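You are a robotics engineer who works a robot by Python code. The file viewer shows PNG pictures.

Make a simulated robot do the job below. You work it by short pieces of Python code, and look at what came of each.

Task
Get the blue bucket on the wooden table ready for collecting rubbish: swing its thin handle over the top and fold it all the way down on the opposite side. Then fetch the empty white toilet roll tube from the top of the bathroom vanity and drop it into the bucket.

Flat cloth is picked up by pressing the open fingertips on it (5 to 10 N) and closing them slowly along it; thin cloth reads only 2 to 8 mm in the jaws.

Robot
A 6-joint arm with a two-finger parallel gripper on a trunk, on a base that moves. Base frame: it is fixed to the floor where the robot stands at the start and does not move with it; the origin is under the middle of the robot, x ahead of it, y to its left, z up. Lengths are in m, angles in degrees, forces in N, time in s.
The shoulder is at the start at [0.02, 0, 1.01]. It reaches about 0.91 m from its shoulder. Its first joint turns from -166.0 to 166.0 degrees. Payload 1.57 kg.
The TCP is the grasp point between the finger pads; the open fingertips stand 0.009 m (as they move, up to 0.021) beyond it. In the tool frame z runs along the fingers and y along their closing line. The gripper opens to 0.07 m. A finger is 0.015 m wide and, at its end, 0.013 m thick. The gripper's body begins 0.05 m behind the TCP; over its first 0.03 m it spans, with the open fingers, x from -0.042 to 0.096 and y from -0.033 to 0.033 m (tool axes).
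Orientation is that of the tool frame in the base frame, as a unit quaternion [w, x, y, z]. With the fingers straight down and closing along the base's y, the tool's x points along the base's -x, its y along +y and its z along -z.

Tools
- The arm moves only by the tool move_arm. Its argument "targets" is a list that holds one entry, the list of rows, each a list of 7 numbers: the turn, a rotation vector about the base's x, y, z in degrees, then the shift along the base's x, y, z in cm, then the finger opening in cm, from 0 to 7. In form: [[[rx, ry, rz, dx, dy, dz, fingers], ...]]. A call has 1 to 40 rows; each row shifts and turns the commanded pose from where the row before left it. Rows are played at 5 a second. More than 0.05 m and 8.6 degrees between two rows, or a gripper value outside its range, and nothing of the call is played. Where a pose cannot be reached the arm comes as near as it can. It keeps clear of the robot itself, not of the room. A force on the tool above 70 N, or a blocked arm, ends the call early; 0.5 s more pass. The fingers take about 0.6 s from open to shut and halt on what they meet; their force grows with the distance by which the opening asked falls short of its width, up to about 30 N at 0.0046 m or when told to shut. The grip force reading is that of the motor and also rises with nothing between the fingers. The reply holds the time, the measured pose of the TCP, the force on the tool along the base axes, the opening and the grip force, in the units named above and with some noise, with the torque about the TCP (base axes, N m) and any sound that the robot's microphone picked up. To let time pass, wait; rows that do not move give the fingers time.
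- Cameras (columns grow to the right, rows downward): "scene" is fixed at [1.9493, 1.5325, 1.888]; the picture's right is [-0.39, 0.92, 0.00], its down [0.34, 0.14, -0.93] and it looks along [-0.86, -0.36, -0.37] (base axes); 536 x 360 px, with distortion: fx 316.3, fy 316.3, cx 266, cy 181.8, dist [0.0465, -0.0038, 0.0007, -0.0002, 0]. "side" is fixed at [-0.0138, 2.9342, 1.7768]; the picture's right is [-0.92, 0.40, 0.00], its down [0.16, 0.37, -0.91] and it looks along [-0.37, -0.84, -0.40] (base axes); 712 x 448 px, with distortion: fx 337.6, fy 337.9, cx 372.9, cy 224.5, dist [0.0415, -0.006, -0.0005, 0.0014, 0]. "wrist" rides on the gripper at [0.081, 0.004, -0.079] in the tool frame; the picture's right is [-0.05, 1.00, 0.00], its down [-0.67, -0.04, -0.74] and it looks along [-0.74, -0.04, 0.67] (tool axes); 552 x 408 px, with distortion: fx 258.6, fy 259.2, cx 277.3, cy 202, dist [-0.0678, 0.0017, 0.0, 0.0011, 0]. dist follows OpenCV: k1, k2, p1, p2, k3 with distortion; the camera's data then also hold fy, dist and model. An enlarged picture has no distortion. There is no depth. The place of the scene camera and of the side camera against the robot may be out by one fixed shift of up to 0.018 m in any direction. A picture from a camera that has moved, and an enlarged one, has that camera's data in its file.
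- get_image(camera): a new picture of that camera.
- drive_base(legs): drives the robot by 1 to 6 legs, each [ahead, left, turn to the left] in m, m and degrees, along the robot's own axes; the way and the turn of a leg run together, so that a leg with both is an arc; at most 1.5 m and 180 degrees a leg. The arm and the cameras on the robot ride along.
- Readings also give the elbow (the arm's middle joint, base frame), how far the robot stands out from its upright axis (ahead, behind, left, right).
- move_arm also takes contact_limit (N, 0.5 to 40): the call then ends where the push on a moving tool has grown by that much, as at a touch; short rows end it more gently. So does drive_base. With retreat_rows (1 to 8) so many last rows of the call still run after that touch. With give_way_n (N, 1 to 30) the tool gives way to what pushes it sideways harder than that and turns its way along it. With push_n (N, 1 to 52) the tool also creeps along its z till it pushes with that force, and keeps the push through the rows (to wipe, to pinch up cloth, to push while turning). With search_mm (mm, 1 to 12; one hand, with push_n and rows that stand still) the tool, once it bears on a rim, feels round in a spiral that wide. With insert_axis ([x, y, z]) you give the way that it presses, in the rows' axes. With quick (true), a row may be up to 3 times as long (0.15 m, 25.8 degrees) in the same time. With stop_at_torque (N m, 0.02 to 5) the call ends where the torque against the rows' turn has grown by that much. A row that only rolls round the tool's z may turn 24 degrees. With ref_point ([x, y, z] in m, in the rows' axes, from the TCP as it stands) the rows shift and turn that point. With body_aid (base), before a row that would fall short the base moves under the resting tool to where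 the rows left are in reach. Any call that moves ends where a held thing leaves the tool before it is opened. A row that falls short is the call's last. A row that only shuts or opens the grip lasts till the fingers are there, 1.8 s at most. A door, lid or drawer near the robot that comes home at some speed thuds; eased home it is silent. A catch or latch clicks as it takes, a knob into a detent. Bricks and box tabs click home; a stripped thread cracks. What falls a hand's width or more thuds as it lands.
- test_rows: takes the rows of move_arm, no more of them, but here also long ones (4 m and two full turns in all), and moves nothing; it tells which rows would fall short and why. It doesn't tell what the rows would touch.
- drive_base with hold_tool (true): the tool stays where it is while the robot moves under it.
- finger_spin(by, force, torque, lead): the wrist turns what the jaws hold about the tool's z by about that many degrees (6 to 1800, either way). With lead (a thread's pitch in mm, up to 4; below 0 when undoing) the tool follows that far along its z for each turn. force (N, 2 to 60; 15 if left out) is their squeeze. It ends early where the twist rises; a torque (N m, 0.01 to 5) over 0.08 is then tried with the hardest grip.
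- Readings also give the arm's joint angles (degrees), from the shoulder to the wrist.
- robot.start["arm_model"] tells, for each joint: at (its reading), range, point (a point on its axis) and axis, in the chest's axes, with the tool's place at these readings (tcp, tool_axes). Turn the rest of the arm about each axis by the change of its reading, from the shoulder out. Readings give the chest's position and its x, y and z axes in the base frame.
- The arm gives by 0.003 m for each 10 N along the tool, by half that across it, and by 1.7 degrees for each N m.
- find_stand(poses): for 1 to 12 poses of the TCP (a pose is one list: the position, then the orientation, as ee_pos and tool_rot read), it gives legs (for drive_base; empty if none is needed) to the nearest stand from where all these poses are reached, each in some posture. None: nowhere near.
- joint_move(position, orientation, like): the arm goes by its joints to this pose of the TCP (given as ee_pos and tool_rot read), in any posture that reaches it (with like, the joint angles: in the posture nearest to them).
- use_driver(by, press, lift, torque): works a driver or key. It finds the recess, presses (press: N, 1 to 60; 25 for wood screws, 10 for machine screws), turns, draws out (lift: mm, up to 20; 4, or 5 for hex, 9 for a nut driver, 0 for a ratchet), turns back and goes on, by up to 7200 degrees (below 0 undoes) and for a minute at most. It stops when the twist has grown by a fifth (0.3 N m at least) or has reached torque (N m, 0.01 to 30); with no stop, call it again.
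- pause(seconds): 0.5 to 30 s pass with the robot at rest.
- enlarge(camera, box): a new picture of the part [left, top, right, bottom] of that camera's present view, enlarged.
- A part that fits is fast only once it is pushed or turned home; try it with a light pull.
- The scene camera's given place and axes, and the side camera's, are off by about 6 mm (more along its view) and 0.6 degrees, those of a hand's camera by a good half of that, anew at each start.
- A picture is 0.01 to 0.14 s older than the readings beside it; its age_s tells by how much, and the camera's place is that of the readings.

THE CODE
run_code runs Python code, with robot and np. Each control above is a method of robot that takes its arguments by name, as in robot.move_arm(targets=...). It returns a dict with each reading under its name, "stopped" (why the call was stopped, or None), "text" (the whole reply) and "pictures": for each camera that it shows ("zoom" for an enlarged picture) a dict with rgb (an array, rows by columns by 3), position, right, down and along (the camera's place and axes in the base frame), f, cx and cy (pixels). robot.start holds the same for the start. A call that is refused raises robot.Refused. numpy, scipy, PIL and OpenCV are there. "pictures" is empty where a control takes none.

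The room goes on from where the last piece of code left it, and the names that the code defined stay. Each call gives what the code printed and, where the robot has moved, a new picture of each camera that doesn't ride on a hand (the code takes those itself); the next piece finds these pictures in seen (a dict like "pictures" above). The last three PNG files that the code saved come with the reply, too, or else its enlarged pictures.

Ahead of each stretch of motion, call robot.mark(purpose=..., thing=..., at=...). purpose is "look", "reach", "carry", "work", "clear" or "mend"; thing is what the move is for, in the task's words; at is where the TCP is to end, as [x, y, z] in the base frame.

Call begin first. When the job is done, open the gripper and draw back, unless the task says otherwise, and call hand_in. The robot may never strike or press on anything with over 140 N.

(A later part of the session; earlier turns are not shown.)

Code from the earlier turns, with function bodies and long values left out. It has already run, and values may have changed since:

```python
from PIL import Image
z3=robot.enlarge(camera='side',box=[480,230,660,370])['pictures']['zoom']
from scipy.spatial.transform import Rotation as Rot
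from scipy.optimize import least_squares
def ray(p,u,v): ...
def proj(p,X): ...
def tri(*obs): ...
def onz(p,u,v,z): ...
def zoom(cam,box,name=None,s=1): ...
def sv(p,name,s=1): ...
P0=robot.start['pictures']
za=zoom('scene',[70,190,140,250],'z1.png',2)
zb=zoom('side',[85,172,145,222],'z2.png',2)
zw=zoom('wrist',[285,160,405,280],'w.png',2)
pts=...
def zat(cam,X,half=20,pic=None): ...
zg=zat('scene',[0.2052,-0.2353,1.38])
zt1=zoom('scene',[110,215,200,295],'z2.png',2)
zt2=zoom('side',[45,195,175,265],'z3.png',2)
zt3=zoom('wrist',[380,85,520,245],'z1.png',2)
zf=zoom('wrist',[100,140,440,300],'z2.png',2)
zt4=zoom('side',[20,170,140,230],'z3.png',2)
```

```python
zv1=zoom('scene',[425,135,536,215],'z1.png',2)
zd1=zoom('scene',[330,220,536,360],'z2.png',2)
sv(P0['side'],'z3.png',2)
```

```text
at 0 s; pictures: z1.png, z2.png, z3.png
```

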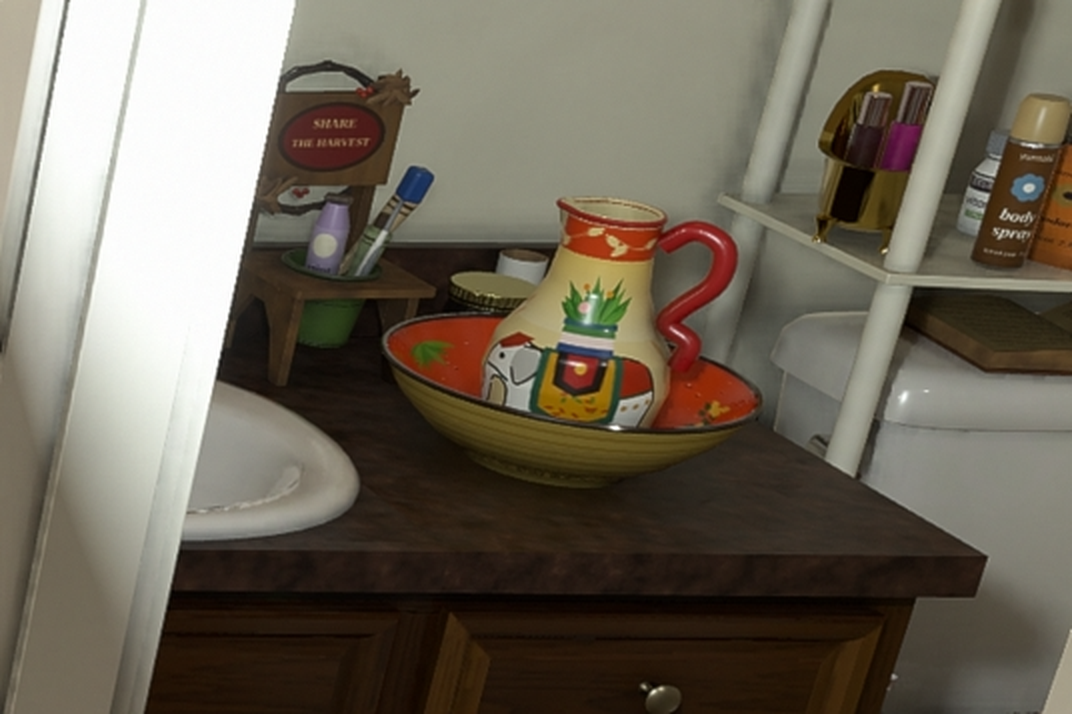

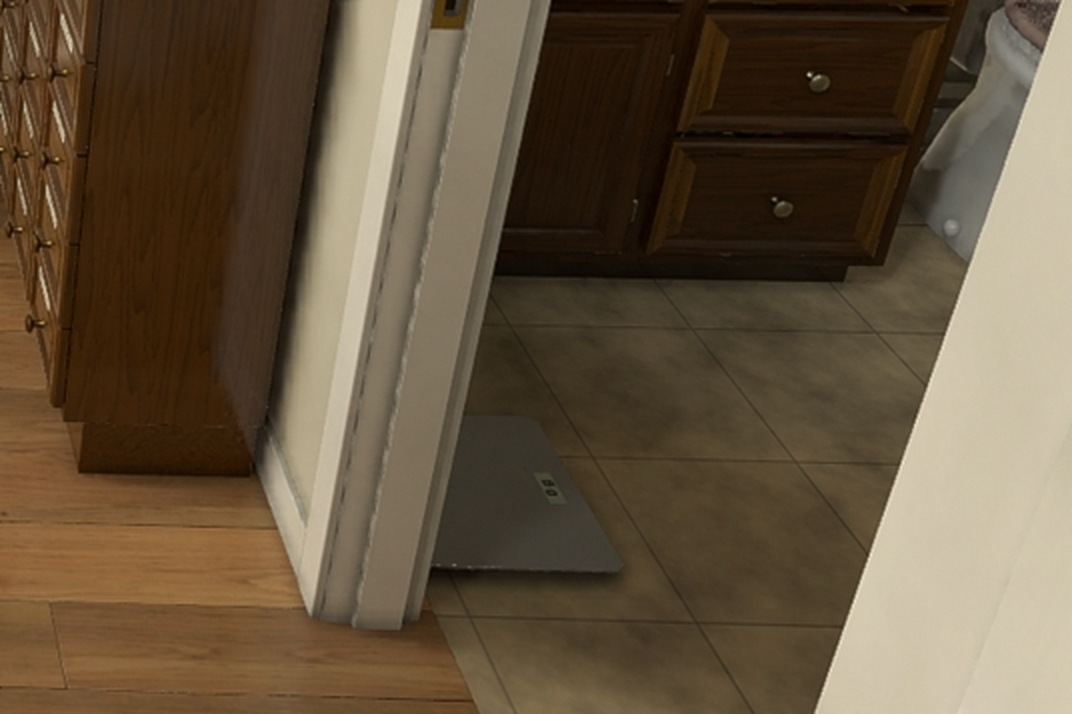

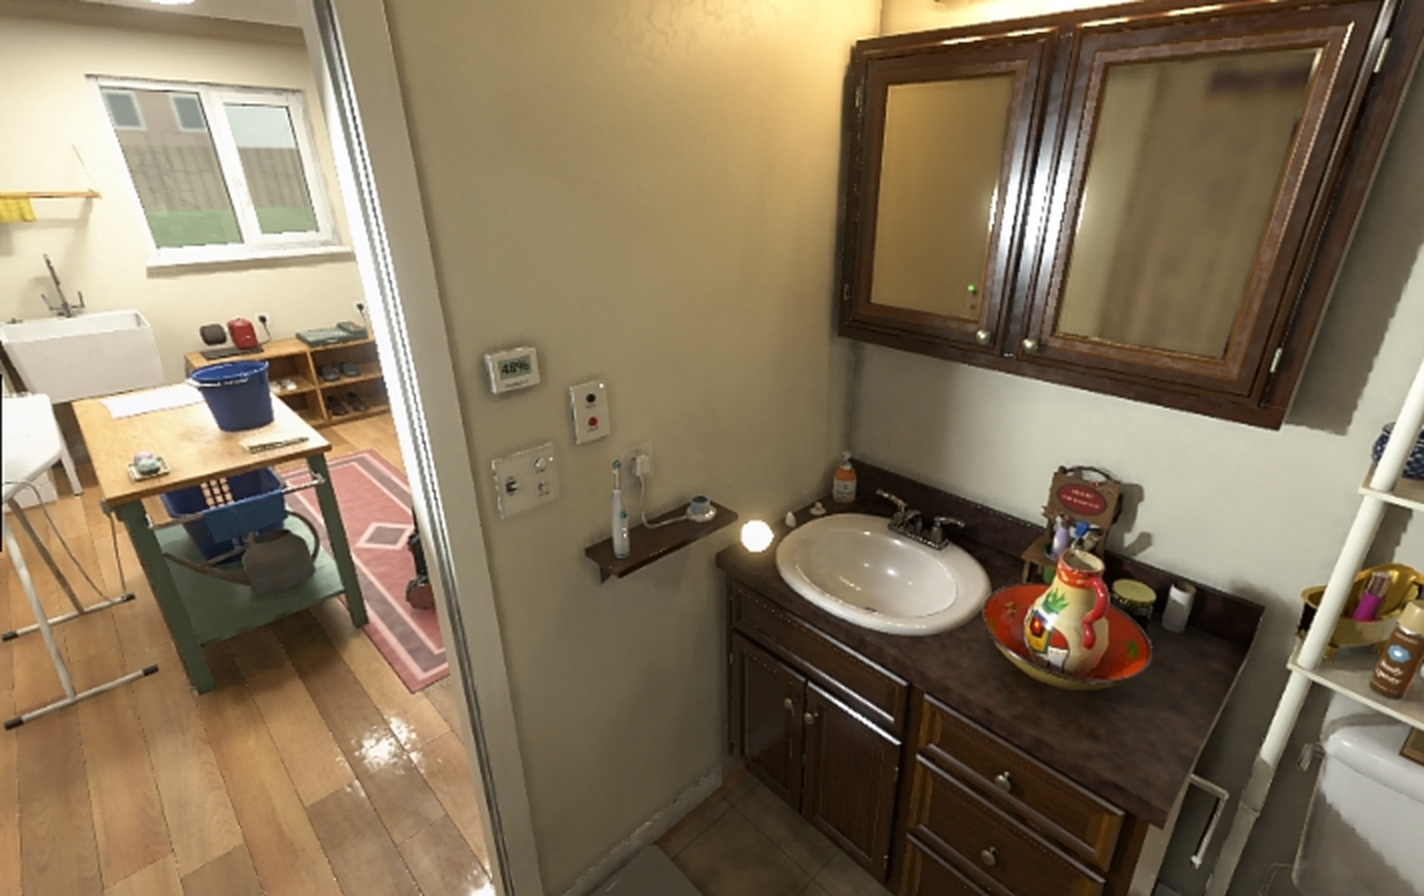

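```python
S,D,W=P0['scene'],P0['side'],P0['wrist']
OBS=[] # name, cam, pic, u, v, sigma(px)
def ob(name,cam,p,u,v,s=2,sig=2.0): OBS.append((name,cam,p,(u+0.5)/s-0.5,(v+0.5)/s-0.5,sig/s))
for n,a,b,c in [('A',(787,92),(1314,356),(683,88)),('B',(500,615),(84,668),(578,737)),('t1',(407,214),(829,326),(318,531)),('t2',(410,240),(801,348),(290,526)),('ball',(397,438),(314,487),(464,717))]:
    sg=4 if n in('A','B','ball') else 2.5
    ob(n,'scene',zt1,*a,sig=sg);ob(n,'side',zt2,*b,sig=sg);ob(n,'wrist',zt3,*c,sig=sg)
for n,b,c in [('l1',(425,567),(546,543)),('l2',(339,457),(385,587)),('C',(186,467),(373,610))]:
    ob(n,'side',zt4,*b,sig=3);ob(n,'wrist',zf,*c)
ob('l3','scene',S,131,574,2.5,3);ob('l3','wrist',zf,369,382)
for k,(a,b) in pts.items(): ob(k,'scene',za,*a,sig=4);ob(k,'side',zb,*b,sig=4)
ob('tube','scene',zv1,524,256,sig=3);ob('tube','side',z3,429,204,1,1.5)
ob('jar','scene',zv1,492,285,sig=4);ob('jar','side',z3,351,208,1,2)
ob('sign','scene',zv1,335,124,sig=3);ob('sign','side',z3,272,55,1,1.5)
ob('jug','scene',zv1,558,201,sig=3);ob('jug','side',z3,233,158,1,2)
ob('vc','scene',zv1,987,556,sig=3);ob('vc','side',D,1168,810,2,3)
ob('k1','scene',zv1,664,699,sig=3);ob('k1','side',D,1002,783,2,2)
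ob('k2','scene',zd1,820,83,sig=3);ob('k2','side',D,988,857,2,2)
ob('sh','scene',zv1,886,273,sig=3);ob('sh','side',z3,586,318,1,2)
ob('rug','scene',S,647,805,2.5,3);ob('rug','side',D,411,692,2,3)
KNOWN=[]
e0=np.array(robot.start['ee_pos']);R0=Rot.from_quat(np.roll(robot.start['tool_rot'],-1))
def kn(X,cam,p,u,v,s=2,sig=2.): KNOWN.append((np.array(X),cam,p,(u+0.5)/s-0.5,(v+0.5)/s-0.5,sig/s))
kn(e0+R0.apply([-0.0075,-0.035,0.009]),'scene',zg,569,572,sig=4);kn(e0+R0.apply([0.0075,-0.035,0.009]),'scene',zg,610,560,sig=4);kn(e0+R0.apply([-0.0075,0.035,0.009]),'scene',zg,768,597,sig=4)
for x,y,uv in [(1,-1,(279,238)),(-1,-1,(314,314)),(1,1,(813,213)),(-1,1,(795,296))]:
    X=e0+R0.apply([x*0.0075,y*0.035,0.009]); print(proj(zf,X)*2,uv); kn(X,'wrist',zf,*uv,sig=10)
CAMS=['scene','side','wrist']
def corr(p,c):
    M=np.c_[p['right'],p['down'],p['along']]
    U,_,Vt=np.linalg.svd(M);M=U@Vt
    M2=M@Rot.from_rotvec(c[:3]).as_matrix()
    q=dict(p);q['right'],q['down'],q['along']=M2.T;q['position']=np.array(p['position'])+M@c[3:]
    return q
def BA():
    names=sorted(set(o[0] for o in OBS))
    X0=[tri(*[(o[2],o[3],o[4]) for o in OBS if o[0]==n])[0] for n in names]
    def res(x):
        C={c:x[6*i:6*i+6] for i,c in enumerate(CAMS)};X=dict(zip(names,x[18:].reshape(-1,3)))
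        r=[]
        for n,c,p,u,v,s in OBS: r+=list((proj(corr(p,C[c]),X[n])[0]-[u,v])/s)
        for Xk,c,p,u,v,s in KNOWN: r+=list((proj(corr(p,C[c]),Xk)[0]-[u,v])/s)
        for c in CAMS:
            r+=list(C[c][:3]/np.radians(0.3 if c=='wrist' else 0.5))+list(C[c][3:]/(0.003 if c=='wrist' else 0.011))
        r+=[(X['rug'][2]-0.004)/0.005,(X['A'][2]-X['B'][2])/0.002,(X['C'][2]-X['B'][2])/0.002]
        return np.array(r)
    s=least_squares(res,np.r_[np.zeros(18),np.ravel(X0)],loss='soft_l1')
    return {c:s.x[6*i:6*i+6] for i,c in enumerate(CAMS)},dict(zip(names,s.x[18:].reshape(-1,3))),s
C,X,s=BA()
for c in C: print(c,np.degrees(C[c][:3]),C[c][3:])
for n in X: print(n,X[n])
print(np.round(s.fun,1))
```

```text
[[328.2919 250.0943]] (279, 238)
[[355.0469 322.5561]] (314, 314)
[[818.8656 230.5293]] (813, 213)
[[802.3372 306.255 ]] (795, 296)
scene [-0.3254 -0.6267  0.2926] [-0.002   0.0059 -0.0001]
side [0.0883 0.2831 0.0249] [ 0.003  -0.0001 -0.    ]
wrist [0.08  0.114 0.232] [0.0032 0.0011 0.0078]
A [0.435  0.2535 0.7981]
B [0.99   0.4703 0.7985]
C [ 1.4206 -0.6443  0.7986]
ball [0.9166 0.3328 0.8312]
gripL [ 0.8654 -0.0499  0.9973]
gripR [0.809  0.0174 0.9925]
jar [-1.2721  2.1555  0.9105]
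jug [-1.0327  2.1478  1.0525]
k1 [-0.8393  2.2779  0.6771]
k2 [-0.8409  2.2776  0.4718]
l1 [ 1.2016 -0.3307  0.8037]
l2 [ 1.3238 -0.5998  0.8061]
l3 [ 0.8156 -0.4993  0.8065]
pivR [0.6714 0.0188 0.9998]
rib [0.7331 0.0268 0.9628]
rug [0.3061 0.7386 0.0053]
sh [-1.2304  2.4577  0.9768]
sign [-1.273   1.9885  1.0607]
t1 [0.7069 0.1547 0.8259]
t2 [0.7212 0.1498 0.8104]
tube [-1.3687  2.1957  0.9155]
vc [-0.935   2.5024  0.8168]
[ 0.1  0.1 -0.1 -0.3  0.  -0.1 -0.3  0.6  0.1 -0.3  0.4 -0.3  6.3 -0.8 -2.5 -0.1 -1.2 -0.8 -1.7  0.1  1.4  0.5  0.8  0.9  0.2  0.3  0.3 -0.  -0.2
  0.9  0.   0.1 -0.   0.1 -0.  -0.1  0.  -0.1 -0.1 -0.2  0.  -0.6  0.2  0.2 -0.1  0.1 -0.  -0.1 -0.   0.1 -0.1 -0.5 -0.   0.4 -0.  -0.  -0.   0.
  0.1  0.4  0.  -0.3  0.   0.   0.  -0.  -0.  -0.  -0.   0.  -0.1 -0.3 -0.   0.2  0.2  5.7  0.1 -1.9 -0.1 -0.3 -0.1  0.7  0.   0.   0.  -0.1 -0.
 -0.1 -0.   0.1 -0.1 -0.3 -0.   0.3 -0.2  0.3  0.4  0.2  0.6  0.1  0.1  0.1 -0.9 -0.3  0.6 -0.1  0.3  0.2 -0.3  0.1 -0.1  0.  -0.7 -1.3  0.6 -0.2
  0.5 -0.   0.2  0.6  0.   0.3 -0.  -0.   0.3  0.4  0.8  1.1  0.4  2.6  0.3 -0.2  0. ]
at 0 s; pictures: none, as the robot has not moved
```

```python
OBS=[o for o in OBS if o[0] not in('t1','vc')]
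KNOWN=[k if k[1]!='wrist' else k[:5]+(12,) for k in KNOWN]
C,X,s=BA()
for c in C: print(c,np.degrees(C[c][:3]),C[c][3:])
for n in ['A','B','C','gripL','gripR','pivR','tube']: print(n,X[n])
from PIL import ImageDraw
def cc(p,cam): return corr(p,C[cam])
def px(u,s=2): return (np.array(u,float)+0.5)/s-0.5
# rim top edge points
rimA=[(272,245),(290,272),(330,285),(400,293),(480,287),(560,270),(640,245),(700,215),(740,183),(753,155),(740,128),(700,108),(650,97),(590,94),(530,103),(460,119),(400,138),(340,166),(295,203)]
rimB=[(365,275),(390,293),(450,303),(550,303),(650,297),(750,283),(900,247),(980,217),(1020,190),(1029,168),(1000,151),(900,144),(800,149),(700,162),(600,180),(500,204),(420,232)]
rimW=[(258,600),(280,545),(330,485),(390,445),(480,428),(600,418),(275,665),(340,708),(430,728),(520,729),(600,720)]
for z in [1.015,1.02,1.025,1.03]:
    out=[]
    for pic,L in[(cc(za,'scene'),rimA),(cc(zb,'side'),rimB),(cc(zw,'wrist'),rimW)]:
        Q=np.array([onz(pic,*px(u),z) for u in L])[:,:2]
        f=least_squares(lambda x:np.linalg.norm(Q-x[:2],axis=1)-x[2],[0.73,-0.09,0.12])
        out.append(np.r_[f.x,np.std(f.fun)])
    print(z,out)
baseA=[(440,622),(480,637),(540,641),(620,629),(700,598),(750,562)]
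baseB=[(625,773),(680,786),(760,788),(860,777),(960,752),(1040,720),(1080,696)]
baseW=[(300,160),(340,120),(400,92),(470,79),(550,88)]
Q=np.array([onz(pic,*px(u),X['A'][2]) for pic,L in[(cc(za,'scene'),baseA),(cc(zb,'side'),baseB),(cc(zw,'wrist'),baseW)] for u in L])[:,:2]
f=least_squares(lambda x:np.linalg.norm(Q-x[:2],axis=1)-x[2],[0.73,-0.09,0.12]);print(f.x,f.fun)
```

```text
scene [-0.4036 -0.6245  0.3276] [-0.0024  0.0032 -0.0003]
side [0.0071 0.2975 0.1137] [ 0.0055 -0.001   0.0012]
wrist [0.2077 0.0072 0.2652] [0.0026 0.0015 0.0038]
A [0.4325 0.2533 0.7975]
B [0.9879 0.4678 0.7978]
C [ 1.4175 -0.648   0.7979]
gripL [ 0.8625 -0.0548  0.9957]
gripR [0.8062 0.0129 0.9909]
pivR [0.6683 0.0145 0.998 ]
tube [-1.3718  2.1966  0.9121]
1.015 [array([ 0.7277, -0.0926,  0.1129,  0.0017]), array([ 0.7347, -0.0979,  0.1109,  0.003 ]), array([ 0.7377, -0.0771,  0.1167,  0.0026])]
1.02 [array([ 0.7347, -0.0833,  0.1122,  0.0017]), array([ 0.7297, -0.078 ,  0.1102,  0.003 ]), array([ 0.7296, -0.0791,  0.1151,  0.0026])]
1.025 [array([ 0.7417, -0.074 ,  0.1116,  0.0017]), array([ 0.7248, -0.0581,  0.1094,  0.0029]), array([ 0.7215, -0.0811,  0.1136,  0.0025])]
1.03 [array([ 0.7488, -0.0647,  0.1109,  0.0017]), array([ 0.7199, -0.0382,  0.1087,  0.0029]), array([ 0.7134, -0.0831,  0.112 ,  0.0025])]
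[ 0.7347 -0.0849  0.08  ] [ 0.0021 -0.0006 -0.0015 -0.0006  0.0007  0.0028  0.0029 -0.0014 -0.002  -0.001  -0.002  -0.0009  0.0031 -0.001  -0.0009 -0.0015 -0.0005  0.0023]
at 0 s; pictures: none, as the robot has not moved
```

```python
wireA=[(268,255),(263,278),(270,305),(295,326),(325,338),(352,344),(556,329),(600,316),(650,297),(700,272),(740,243),(762,220)]
wireB=[(455,371),(500,373),(560,371),(620,364),(690,355),(760,342),(820,327)]
def hframe(h):
    cx,cy,psi,zp,th,a,R=h[:7]
    u=np.array([np.cos(psi),np.sin(psi),0]);ax=np.array([-np.sin(psi),np.cos(psi),0]);r=u*np.cos(th)+np.array([0,0,np.sin(th)])
    return np.array([cx,cy,zp]),ax,r,u
def wire(h,t):
    c,ax,r,u=hframe(h);t=np.atleast_1d(t)
    return c+np.outer(h[5]*np.cos(t),ax)+np.outer(h[6]*np.sin(t),r)
def circ(c,r,n=360):
    t=np.linspace(0,2*np.pi,n);return np.c_[c[0]+r*np.cos(t),c[1]+r*np.sin(t),np.full(n,c[2])]
def dcurve(Pp,q):
    A=Pp[:-1];d=Pp[1:]-A;t=np.clip(((q-A)*d).sum(1)/(d*d).sum(1),0,1);e=q-A-d*t[:,None];n=np.linalg.norm(e,axis=1);i=n.argmin()
    return n[i]*np.sign(d[i,0]*e[i,1]-d[i,1]*e[i,0])
A_,B_,W_=cc(za,'scene'),cc(zb,'side'),cc(zw,'wrist')
def res(h):
    r=[];w=wire(h,np.linspace(0,np.pi,200));rim=circ([h[0],h[1],h[7]],h[8])
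    for pic,L in[(A_,wireA),(B_,wireB)]:
        Pp=proj(pic,w);r+=[dcurve(Pp,px(u)) for u in L]
    for pic,L in[(A_,rimA[:10]),(B_,rimB[:7]+rimB[-4:]),(W_,rimW[-5:])]:
        Pp=proj(pic,rim);r+=[dcurve(Pp,px(u)) for u in L]
    r+=list(proj(A_,wire(h,np.pi/2))[0]-px((453,347)))+list(proj(B_,wire(h,np.pi/2))[0]-px((380,359)))
    r+=list(proj(A_,wire(h,0))[0]-px((771,207)))+list(proj(B_,wire(h,0))[0]-px((856,318)))
    return r
f=least_squares(res,[0.733,-0.082,0.6,0.998,0,0.122,0.13,1.02,0.112],x_scale=[.01,.01,.1,.01,.1,.01,.01,.01,.01]);H=f.x
print(H,np.degrees(H[[2,4]]),np.round(f.fun,1))
def draw(p,name,curves,s=2):
    im=Image.fromarray(np.asarray(p['rgb']).astype('uint8'));im=im.resize((int(im.width*s),int(im.height*s)),Image.LANCZOS);d=ImageDraw.Draw(im)
    for Xs,col in curves:
        Xs=np.atleast_2d(Xs);Xs=Xs[(Xs-p['position'])@p['along']>0.01]
        if len(Xs)==0: continue
        for u,v in (proj(p,Xs)+0.5)*s-0.5: d.ellipse([u-1.2,v-1.2,u+1.2,v+1.2],fill=col)
    im.save(name)
cv=[(wire(H,np.linspace(0,np.pi,61)),'red'),(circ([H[0],H[1],H[7]],H[8],90),'yellow'),(circ([H[0],H[1],0.798],0.08,60),'lime')]
draw(A_,'z1.png',cv);draw(B_,'z2.png',cv);draw(W_,'z3.png',cv)
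```

```text
[ 0.7345 -0.0846  0.5782  0.9984 -0.0423  0.1208  0.1213  1.0184  0.1114] [33.1311 -2.425 ] [-0.5  0.5  0.2  0.1  0.  -0.1  0.1  0.3  0.4  0.2  0.4  0.1  0.4 -0.2 -0.5  0.1 -0.3 -0.3  0.3  1.   1.6 -0.1 -0.1 -0.6 -1.4 -0.8 -0.5  0.6  1.2
  0.4 -0.2 -0.6 -1.3 -0.4 -0.2 -0.8 -1.5 -2.1 -2.2 -2.1 -1.4  0.3  0.6  0.8  2.5  1.  -0.4 -0.1 -0.  -0.2 -0.5 -0.8  0.3]
at 0 s; pictures: z1.png, z2.png, z3.png
```

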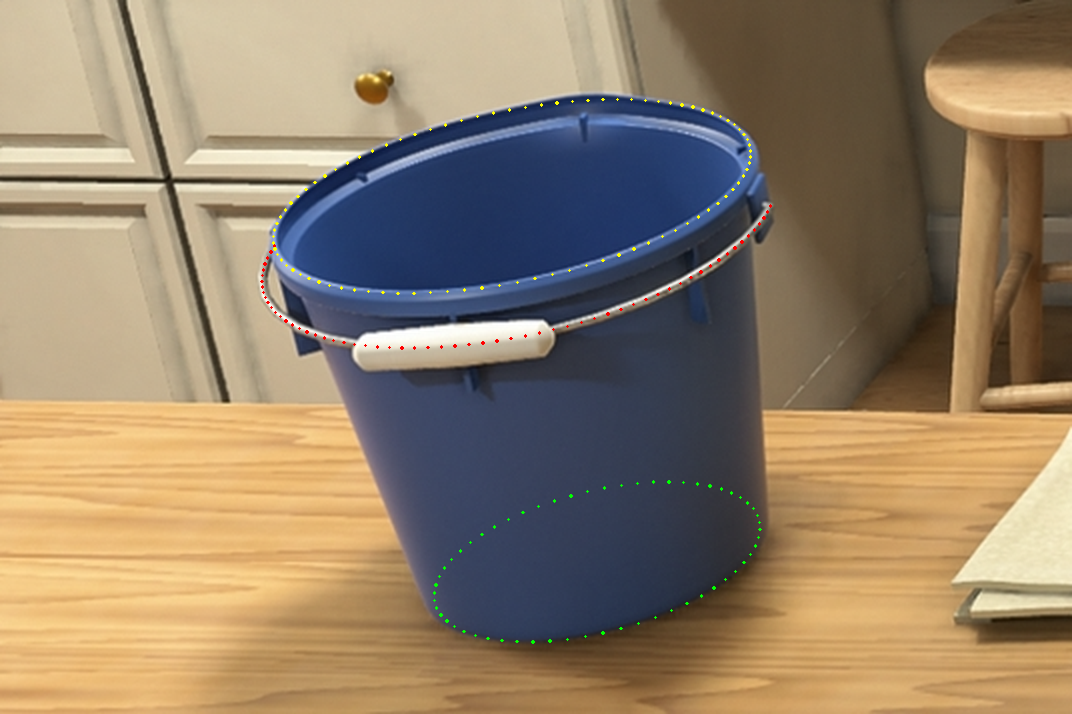

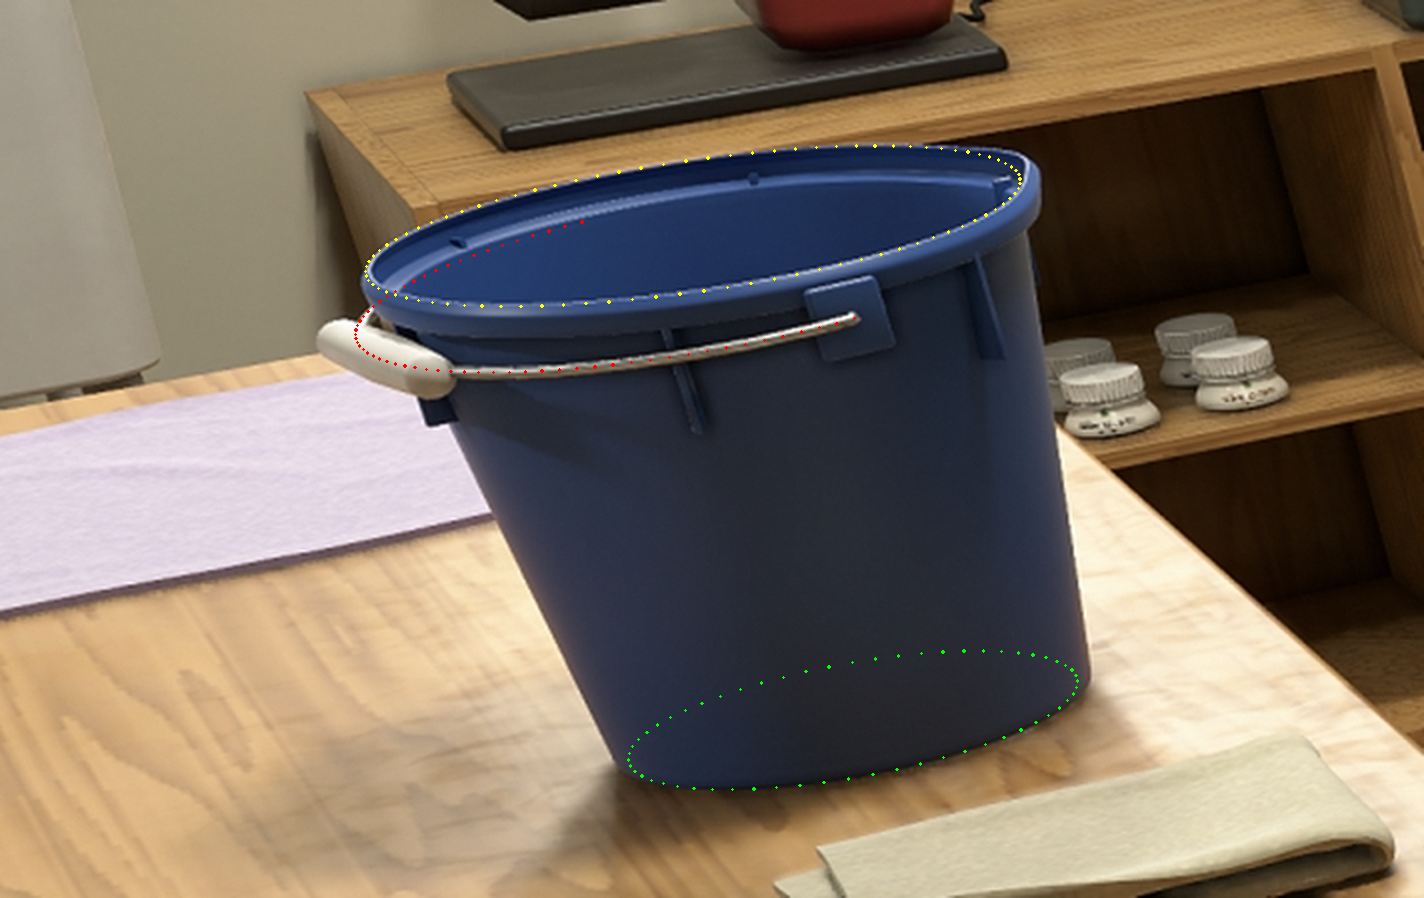

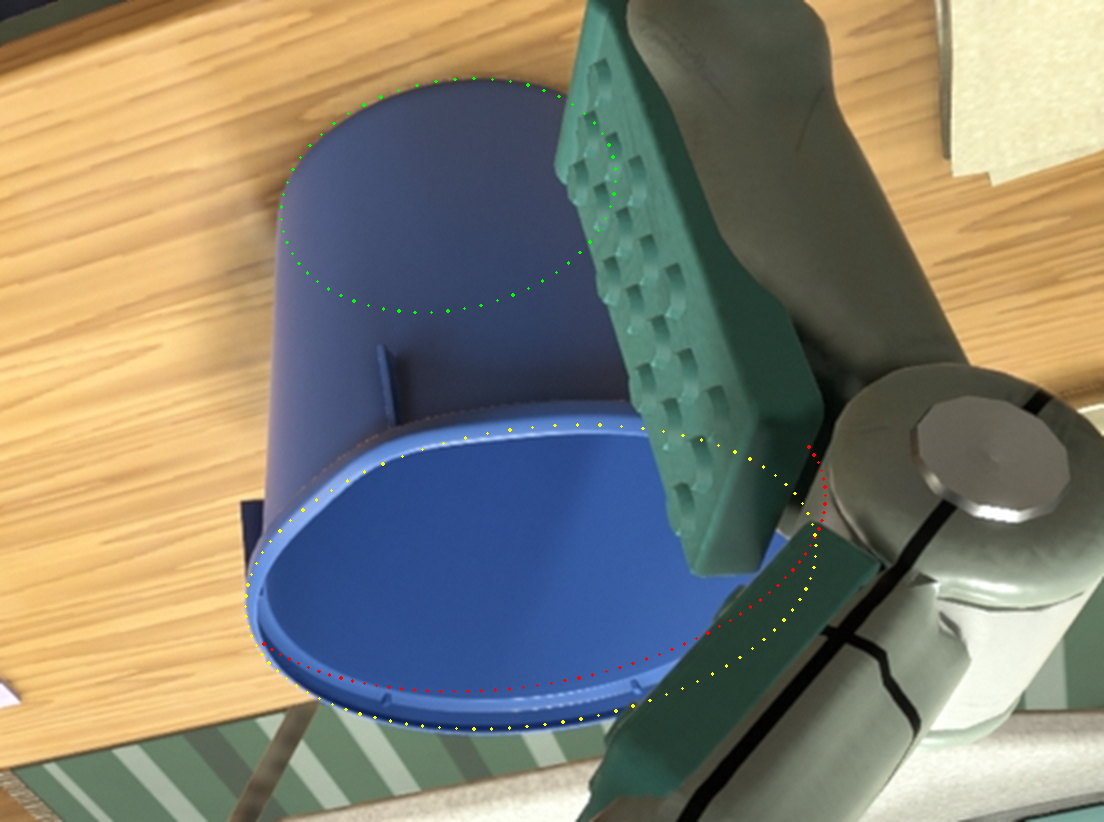

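```python
AM=robot.start['arm_model'];JI=[0,1,3,4,5,6]
def fk(q,allp=False):
    R=np.eye(3);t=np.zeros(3);ps=[]
    for i in JI:
        p=np.array(AM['point'][i]);ax=np.array(AM['axis'][i]);ax=ax/np.linalg.norm(ax)
        ps.append(R@p+t)
        Ri=Rot.from_rotvec(ax*np.radians(q[i]-AM['at'][i])).as_matrix()
        t=t+R@(p-Ri@p);R=R@Ri
    P=R@np.array(AM['tcp'])+t;M=R@np.array(AM['tool_axes']).T
    return (P,M,np.array(ps)) if allp else (P,M)
def chest(r): return np.array(r['chest position']),np.array(r['chest axes']).T
cp0,cR0=chest(robot.start)
P,M=fk(robot.start['joint angles']);print(cp0+cR0@P,robot.start['ee_pos']);print(cR0@M)
def chest_at(x,y,h):
    Rz=Rot.from_euler('z',h,degrees=True).as_matrix();return np.array([x,y,0])+Rz@(cp0-[-0.0019,0.0002,0]),Rz@cR0
lo=np.array([AM['range'][i][0] for i in JI]);hi=np.array([AM['range'][i][1] for i in JI])
def ik(p,R,ch,q0):
    pc=ch[1].T@(p-ch[0]);Rc=ch[1].T@R.as_matrix()
    def full(x): q=np.zeros(7);q[JI]=x;return q
    def r(x):
        P,M=fk(full(x));return np.r_[(P-pc)*1000,np.degrees(Rot.from_matrix(M@Rc.T).as_rotvec())*3]
    s=least_squares(r,np.clip(np.array(q0)[JI],lo+.01,hi-.01),bounds=(lo,hi));return full(s.x),np.linalg.norm(s.fun)
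def gpose(h,th,beta=12,axl=0.044,rad=0.128,back=0):
    hh=np.array(h).copy();hh[4]=th;c,a,r,u=hframe(hh);b=np.radians(beta)
    z=-(np.cos(b)*a+np.sin(b)*r);x=-np.sin(b)*a+np.cos(b)*r
    return c+axl*a+rad*r-back*z,Rot.from_matrix(np.c_[x,np.cross(z,x),z])
room=np.degrees(np.arctan2(*(X['B']-X['C'])[[1,0]]))-90;print('room',room)
ch=chest_at(0.06,0.10,21)
for q0 in ([0,70,0,40,90,80,0],[0,70,0,40,-90,80,0],[0,70,0,40,90,-80,0]):
  q=np.array(q0,float)
  for th in [90,45,-2.5,45,90,135,183]:
    q,e=ik(*gpose(H,np.radians(th)),ch,q);print(th,np.round(q),round(e,1))
```

```text
[ 0.2181 -0.2342  1.3111] [0.2052, -0.2353, 1.3144]
[[-1.     -0.0017 -0.0085]
 [-0.0017  1.     -0.0004]
 [ 0.0085 -0.0004 -1.    ]]
room 21.060141811072114
90 [ 21.  27.   0.  93.  84. -55. 119.] 0.0
45 [ 15.  47.   0.  68.  90. -70.  68.] 0.0
-2.5 [ 13.  64.   0.  55.  83. -79.  28.] 0.0
45 [ 15.  47.   0.  68.  90. -70.  68.] 0.0
90 [ 21.  27.   0.  93.  84. -55. 119.] 0.0
135 [ 29.  18.   0. 112.  70. -46. 172.] 26.5
183 [ 40.  17.   0. 111. 108. -16. 172.] 134.9
90 [ 21.  27.   0.  93. -96.  55. -61.] 0.0
45 [  15.   47.    0.   68.  -90.   70. -112.] 0.0
-2.5 [  13.   64.    0.   55.  -97.   79. -152.] 0.0
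45 [  15.   47.    0.   68.  -90.   70. -112.] 0.0
90 [ 21.  27.   0.  93. -96.  55. -61.] 0.0
135 [  30.   19.    0.  116. -124.   50.    9.] 0.0
183 [  34.   31.    0.  125. -146.   70.   80.] 0.0
90 [ 21.  27.   0.  93.  84. -55. 119.] 0.0
45 [ 15.  47.   0.  68.  90. -70.  68.] 0.0
-2.5 [ 13.  64.   0.  55.  83. -79.  28.] 0.0
45 [ 15.  47.   0.  68.  90. -70.  68.] 0.0
90 [ 21.  27.   0.  93.  84. -55. 119.] 0.0
135 [ 29.  18.   0. 112.  70. -46. 172.] 26.5
183 [ 40.  17.   0. 111. 108. -16. 172.] 134.9
at 0 s; pictures: none, as the robot has not moved
```

```python
def pose(r): return np.array(r['ee_pos']),Rot.from_quat(np.roll(r['tool_rot'],-1))
def show(r): print(r['text'])
pg,Rg=gpose(H,H[4])
robot.mark(purpose='reach',thing="blue bucket's handle",at=pg.tolist())
r=robot.drive_base(legs=[[0.06,0.10,21.0]]);show(r)
```

```text
clock: 1.7
ee_pos: [0.3154, -0.0403, 1.3137]
tool_rot: [0.001, -0.182, 0.983, 0.0]
contact_force: [-0.2, -0.4, -0.6]
ft_torque: [0.03, 0.02, -0.01]
gripper_width: 0.0695
grasp_force: 0.1
joint angles: [50.1, -10.2, 0.0, 85.4, -0.4, 105.1, -50.2]
elbow: [0.0354, 0.1285, 1.3717]
robot x, y, heading: [0.0393, 0.105, 21.0]
stands out: [0.37, 0.373, 0.331, 0.326]
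chest position: [0.0322, 0.1037, 1.0114]
chest axes: [[0.9338, 0.3577, 0.0094], [-0.3577, 0.9338, -0.0003], [-0.0089, -0.0031, 1.0]]
at 2 s; pictures: scene, side
```

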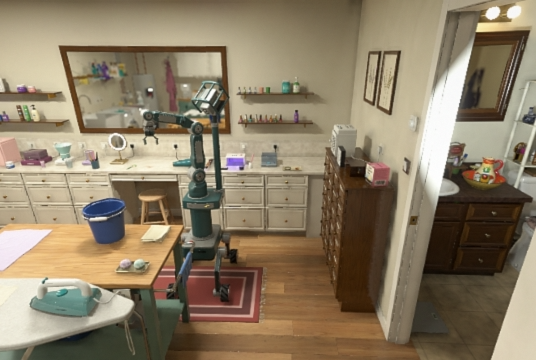

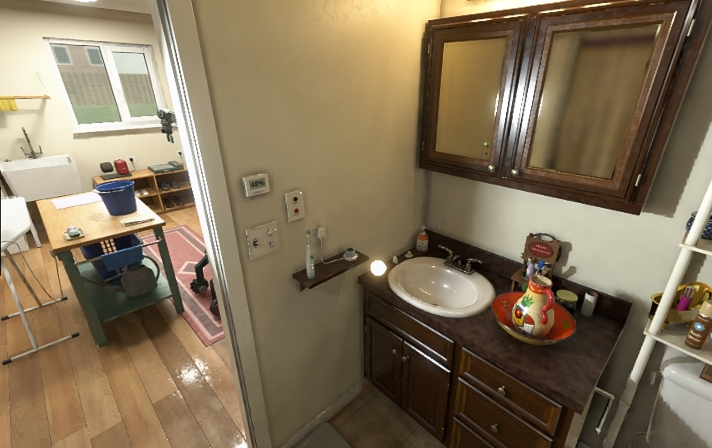

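```python
r1=r;p1,R1=pose(r);ch=chest(r)
zg2=zat('scene',p1+[0,0,0.04],pic=cc(S,'scene'));zg3=zat('side',p1+[0,0,0.04],pic=cc(D,'side'))
def tips(p,R,g=0.07,z=0.009): return p+R.apply([[x*0.0075,y*g/2,z] for x in(-1,1) for y in (-1,1)])
draw(cc(zg2,'scene'),'z1.png',[(tips(p1,R1),'red')]);draw(cc(zg3,'side'),'z2.png',[(tips(p1,R1),'red')])
zw2=zoom('wrist',[120,130,400,300]);draw(cc(zw2,'wrist'),'z3.png',cv+[(np.array(list(X.values())),'red')])
for back in (0.09,0.05,0):
    q,e=ik(*gpose(H,H[4],back=back),ch,[13,64,0,55,-97,79,-152]);print(np.round(q),e)
qa=np.array(r['joint angles']);qb,_=ik(*gpose(H,H[4],back=0.07),ch,q)
for s_ in np.linspace(0,1,11):
    P,M=fk(qa+(qb-qa)*s_);print(ch[0]+ch[1]@P,(ch[1]@M)[:,2])
```

```text
[   6.   65.    0.   53.  -94.   84. -154.] 3.284049136905268e-13
[  10.   67.    0.   50.  -95.   81. -155.] 3.3008326399592934e-13
[  14.   69.    0.   45.  -96.   77. -157.] 9.538966939217203e-13
[ 0.3287 -0.0372  1.3104] [-0.0078 -0.0035 -1.    ]
[ 0.3712 -0.0656  1.2883] [-0.1091 -0.1322 -0.9852]
[ 0.4171 -0.0871  1.2645] [-0.191  -0.2731 -0.9428]
[ 0.4659 -0.1007  1.2392] [-0.2454 -0.4207 -0.8733]
[ 0.517  -0.1054  1.2122] [-0.2658 -0.5679 -0.779 ]
[ 0.5695 -0.1003  1.1834] [-0.2476 -0.7059 -0.6636]
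[ 0.622  -0.0846  1.1523] [-0.1893 -0.8248 -0.5327]
[ 0.6727 -0.0577  1.1182] [-0.0928 -0.9149 -0.3927]
[ 0.7196 -0.0197  1.0806] [ 0.0371 -0.9672 -0.2509]
[0.7603 0.0291 1.0388] [ 0.1918 -0.9746 -0.1146]
[0.7923 0.0875 0.9924] [ 0.3606 -0.9326  0.0088]
at 2 s; pictures: z1.png, z2.png, z3.png
```

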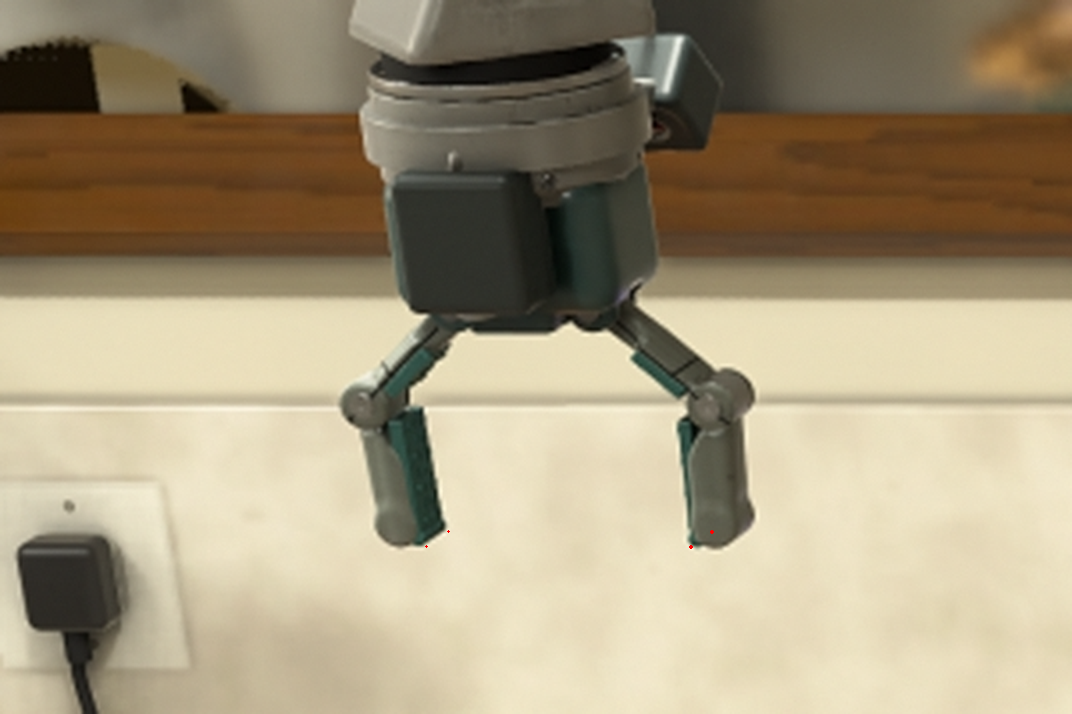

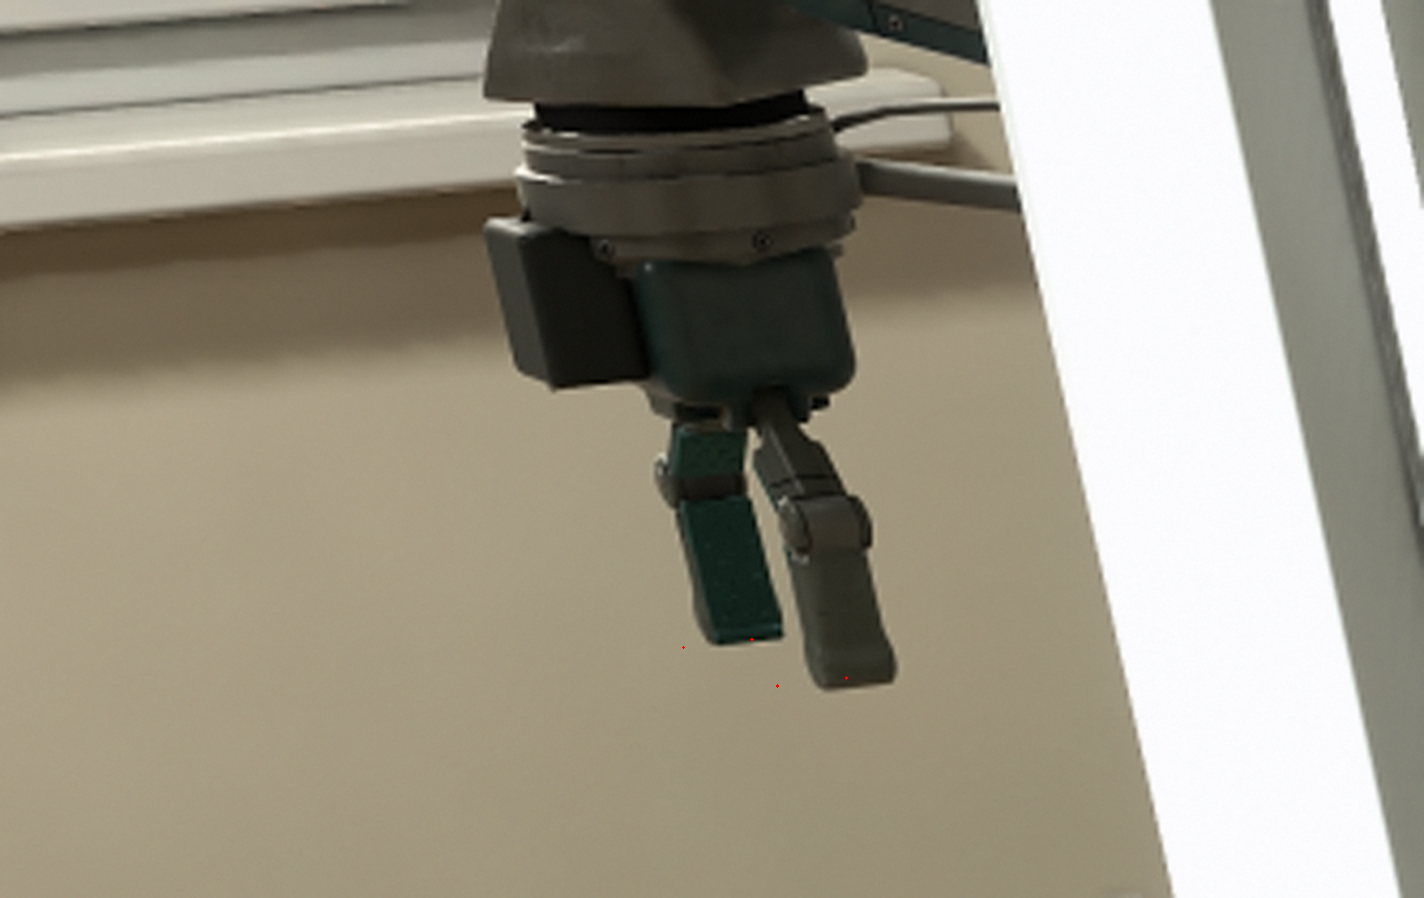

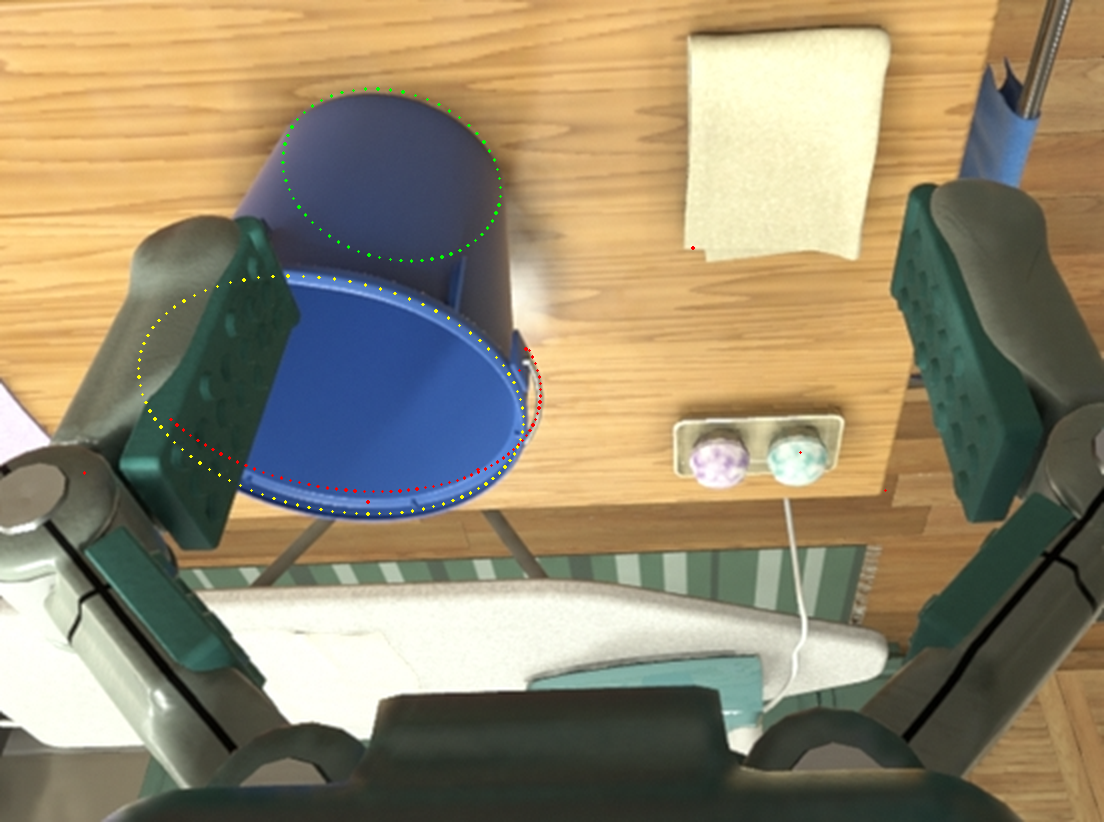

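```python
T=tips(p1,R1,0.072)
kn(T[0],'scene',zg2,422,545,sig=4);kn(T[2],'scene',zg2,445,529,sig=4);kn(T[1],'scene',zg2,692,546,sig=4)
kn(T[0],'side',zg3,716,644,sig=4);kn(T[2],'side',zg3,784,637,sig=4)
ob('B','wrist',zw2,882,494,sig=3);ob('t2','wrist',zw2,684,249,sig=2.5);ob('ball','wrist',zw2,797,457,sig=4);ob('pivR','wrist',zw2,524,361,sig=3)
OBS=[o for o in OBS if o[0] not in('gripL','gripR')]
C,X,s=BA()
for c in C: print(c,np.degrees(C[c][:3]),C[c][3:])
print(np.round(s.fun,1))
A_,B_,W_=cc(za,'scene'),cc(zb,'side'),cc(zw,'wrist')
f=least_squares(res,H,x_scale=[.01,.01,.1,.01,.1,.01,.01,.01,.01]);H=f.x
print(H,np.degrees(H[[2,4]]),np.std(f.fun))
from scipy.spatial.transform import Slerp
def mkrows(path,vmax=0.035,wmax=7.0,ramp=3,nmin=3):
    # path: dense list of (p,R,g) -> rows with eased ends
    Pp=np.array([a[0] for a in path]);Rs=Rot.concatenate([a[1] for a in path]);G=np.array([a[2] for a in path])
    d=np.maximum(np.linalg.norm(np.diff(Pp,axis=0),axis=1)/vmax,np.degrees((Rs[1:]*Rs[:-1].inv()).magnitude())/wmax)+1e-9
    sN=np.r_[0,np.cumsum(d)];n=nmin
    while True:
        w=np.minimum(1,np.minimum(np.arange(1,n+1),np.arange(n,0,-1))/ramp)
        if w.sum()>=sN[-1]: break
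        n+=1
    ss=np.clip(np.r_[0,np.cumsum(w)]/w.sum()*sN[-1],0,sN[-1])
    Pi=np.array([np.interp(ss,sN,Pp[:,k]) for k in range(3)]).T;Ri=Slerp(sN,Rs)(ss);Gi=np.interp(ss,sN,G)
    return [[*map(float,np.degrees((Ri[i+1]*Ri[i].inv()).as_rotvec())),*map(float,(Pi[i+1]-Pi[i])*100),float(min(7,Gi[i+1]*100))] for i in range(n)]
def jpath(r,p,R,g0,g1,qguess,bulge=(0,0,0),n=80):
    ch=chest(r);qa=np.array(r['joint angles']);qb,e=ik(p,R,ch,qguess);pa,Ra=pose(r);L=[]
    for s_ in np.linspace(0,1,n):
        P,M=fk(qa+(qb-qa)*s_);L.append((ch[0]+ch[1]@P,Rot.from_matrix(ch[1]@M)))
    dp=pa-L[0][0];dR=(Ra*L[0][1].inv()).as_rotvec();dp2=p-L[-1][0];dR2=(R*L[-1][1].inv()).as_rotvec()
    return [(P+dp*(1-s_)+dp2*s_+np.array(bulge)*np.sin(np.pi*s_**1.6),Rot.from_rotvec(dR*(1-s_)+dR2*s_)*M,g0+(g1-g0)*s_) for (P,M),s_ in zip(L,np.linspace(0,1,n))]
def line(pa,Ra,pb,Rb,g0,g1=None,n=20):
    g1=g0 if g1 is None else g1;sl=Slerp([0,1],Rot.concatenate([Ra,Rb]))
    return [(pa+(pb-pa)*s_,sl(s_),g0+(g1-g0)*s_) for s_ in np.linspace(0,1,n)]
HAND=np.array([[x,y,0.02] for x in(-.008,.008) for y in(-.045,.045)]+[[x,y,z] for x in(-.042,.03,.096) for y in(-.035,.035) for z in(-.05,-.1)]+[[x,y,z] for x in(-.045,.045) for y in(-.045,.045) for z in(-.14,-.2)])
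def dbucket(Q):
    rr=np.linalg.norm(Q[:,:2]-H[:2],axis=1)-0.122;zz=Q[:,2]-1.022
    return np.where((rr>0)&(zz>0),np.hypot(rr,zz),np.maximum(rr,zz)).min()
pp,Rp=gpose(H,H[4],back=0.06)
path=jpath(r,pp,Rp,0.07,0.042,q,bulge=(-0.01,0.11,0.02))
q_=r['joint angles']
for a in path[::8]+[path[-1]]:
    q_,e=ik(a[0],a[1],ch,q_);print(a[0],round(dbucket(a[0]+a[1].apply(HAND)),3),np.round(q_),round(e,1))
rows=mkrows(path,0.04,7.5);print(len(rows));print(robot.test_rows(targets=[rows])['text'])
```

```text
scene [-0.3361 -0.6153  0.3529] [-0.001   0.0071 -0.0045]
side [0.0148 0.3064 0.1132] [-0.0018  0.0001 -0.0006]
wrist [-0.0233  0.2676  0.4252] [0.0036 0.0007 0.0088]
[ 0.5 -0.1 -0.  -0.5 -0.1  0.2 -0.1  0.2 -0.3 -0.2 -0.2 -0.6 -1.5 -0.   1.7  0.6 -0.2  0.6  0.4 -0.1 -0.1 -0.  -0.7  0.6  0.1  0.1 -0.   0.2  0.
  0.  -0.   0.1 -0.1 -0.2  0.  -0.3  0.4  0.4 -0.1  0.1 -0.3 -0.1 -0.4 -0.4  0.1  0.5  0.  -0.4 -0.  -0.  -0.   0.  -0.  -0.1 -0.   0.1 -0.1 -0.3
 -0.   0.2  0.2  5.5  0.1 -1.9 -0.  -0.1 -0.   0.1 -0.1 -0.2 -0.   0.2 -0.1 -0.5 -0.1  0.4 -0.3  0.4  0.5  0.3  0.4 -0.6  2.1  0.5  0.4 -0.4  0.4
 -1.1  0.6  0.1  0.1  0.1 -1.  -0.4 -0.1  0.  -0.2  0.2 -0.3  0.  -0.2  0.   0.1 -0.  -0.1  0.2  0.5 -0.2 -0.1  0.3 -0.1  0.1 -0.7 -1.2  0.7 -0.1
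  0.6 -0.4  0.   0.6  0.2 -0.2  0.  -0.1 -0.1  0.9  1.4  1.2  0.2  2.9  0.3 -0.4 -0. ]
[ 0.7394 -0.0792  0.5755  1.0001 -0.0429  0.1206  0.1214  1.0196  0.1111] [32.9723 -2.4603] 0.7513039332082595
[ 0.3154 -0.0403  1.3137] 0.389 [ 52. -12.   0.  86.   0. 105. -52.] 0.0
[ 0.3604 -0.0608  1.2938] 0.34 [ 46.  -5.   0.  83. -10. 103. -61.] 0.0
[ 0.4082 -0.0652  1.2734] 0.29 [ 39.   2.   0.  80. -19. 102. -70.] 0.0
[ 0.4585 -0.0562  1.2521] 0.24 [ 32.   9.   0.  77. -28. 101. -78.] 0.0
[ 0.5109 -0.0361  1.2291] 0.193 [ 26.  17.   0.  74. -37. 101. -87.] 0.0
[ 0.5647 -0.0087  1.2034] 0.152 [ 20.  25.   0.  69. -46. 101. -98.] 0.0
[0.6189 0.021  1.1734] 0.113 [  15.   34.    0.   64.  -55.  100. -110.] 0.0
[0.6722 0.0475 1.1376] 0.072 [  11.   44.    0.   58.  -65.   98. -124.] 0.0
[0.7228 0.0665 1.0948] 0.03 [   9.   53.    0.   53.  -74.   94. -137.] 0.0
[0.7682 0.0773 1.0442] 0.024 [   8.   61.    0.   49.  -84.   88. -148.] 0.0
[0.8012 0.0833 0.9941] 0.03 [   9.   68.    0.   48.  -94.   82. -157.] 0.0
27
every row is in reach
at 2 s; pictures: scene, side
```

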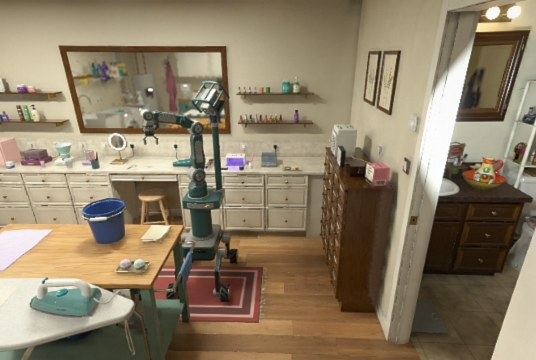

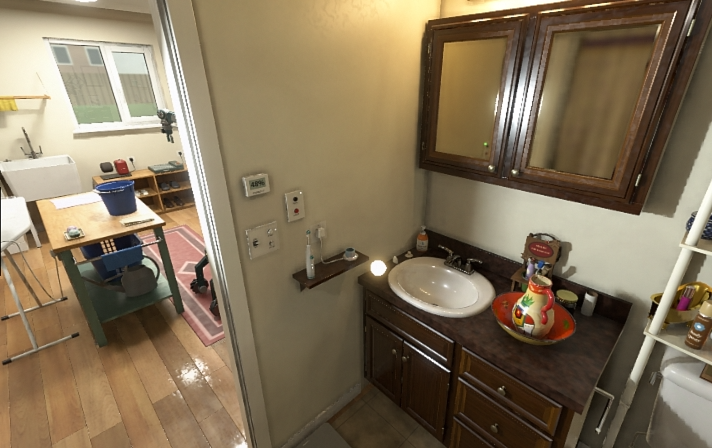

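```python
path=jpath(r,pp,Rp,0.07,0.042,q,bulge=(-0.005,0.125,0.02))
robot.mark(purpose='reach',thing="blue bucket's handle",at=gpose(H,H[4])[0].tolist())
r=robot.move_arm(targets=[mkrows(path[:58],0.04,7.5,2)]);show(r);r2=r
assert r['stopped'] is None
w2=robot.get_image(camera='wrist')['pictures']['wrist']
zw3=zat('wrist',[H[0],H[1],1.0],150,pic=w2)
zs2=zat('scene',pose(r)[0],pic=cc(S,'scene'));zd2=zat('side',pose(r)[0],pic=cc(D,'side'))
r=robot.move_arm(targets=[mkrows(path[57:],0.03,7.5,2)]);show(r);r3=r
w3=robot.get_image(camera='wrist')['pictures']['wrist']
def curves(H): return [(wire(H,np.linspace(0,np.pi,61)),'red'),(circ([H[0],H[1],H[7]],H[8],90),'yellow'),(circ([H[0],H[1],0.80],0.08,60),'lime')]
draw(cc(zw3,'wrist'),'z1.png',curves(H));draw(cc(w3,'wrist'),'z2.png',curves(H))
zs3=zat('scene',pose(r)[0]+[0,-0.04,0],pic=cc(S,'scene'));draw(cc(zs3,'scene'),'z3.png',curves(H)+[(tips(*pose(r),r['gripper_width'],0.018),'cyan')])
```

```text
clock: 6.6
ee_pos: [0.6849, 0.0654, 1.1324]
tool_rot: [0.537, 0.772, -0.295, 0.168]
contact_force: [-0.7, 0.0, 0.2]
ft_torque: [-0.05, 0.02, 0.02]
gripper_width: 0.05
grasp_force: 0.1
joint angles: [9.4, 49.4, 0.0, 50.1, -66.2, 100.4, -127.5]
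elbow: [0.3512, 0.1734, 1.2155]
joints allow a turn about the tool's z of: [290.0, -40.0]
robot x, y, heading: [0.0393, 0.1051, 21.0]
stands out: [0.714, 0.372, 0.331, 0.326]
chest position: [0.034, 0.104, 1.0115]
chest axes: [[0.9338, 0.3576, 0.008], [-0.3576, 0.9339, -0.0001], [-0.0075, -0.0027, 1.0]]
clock: 9.5
ee_pos: [0.8036, 0.0846, 0.9932]
tool_rot: [0.7, 0.69, 0.145, 0.115]
contact_force: [-0.7, 0.2, 0.2]
ft_torque: [0.01, 0.03, 0.01]
gripper_width: 0.0414
grasp_force: 0.1
joint angles: [8.5, 71.1, 0.0, 42.1, -93.8, 82.3, -159.5]
elbow: [0.405, 0.1932, 1.0928]
joints allow a turn about the tool's z of: [330.0, -10.0]
robot x, y, heading: [0.0393, 0.1051, 21.0]
stands out: [0.81, 0.372, 0.331, 0.326]
chest position: [0.0342, 0.104, 1.0115]
chest axes: [[0.9339, 0.3576, 0.0078], [-0.3576, 0.9339, -0.0001], [-0.0073, -0.0027, 1.0]]
at 9 s; pictures: scene, side, z1.png, z2.png, z3.png
```

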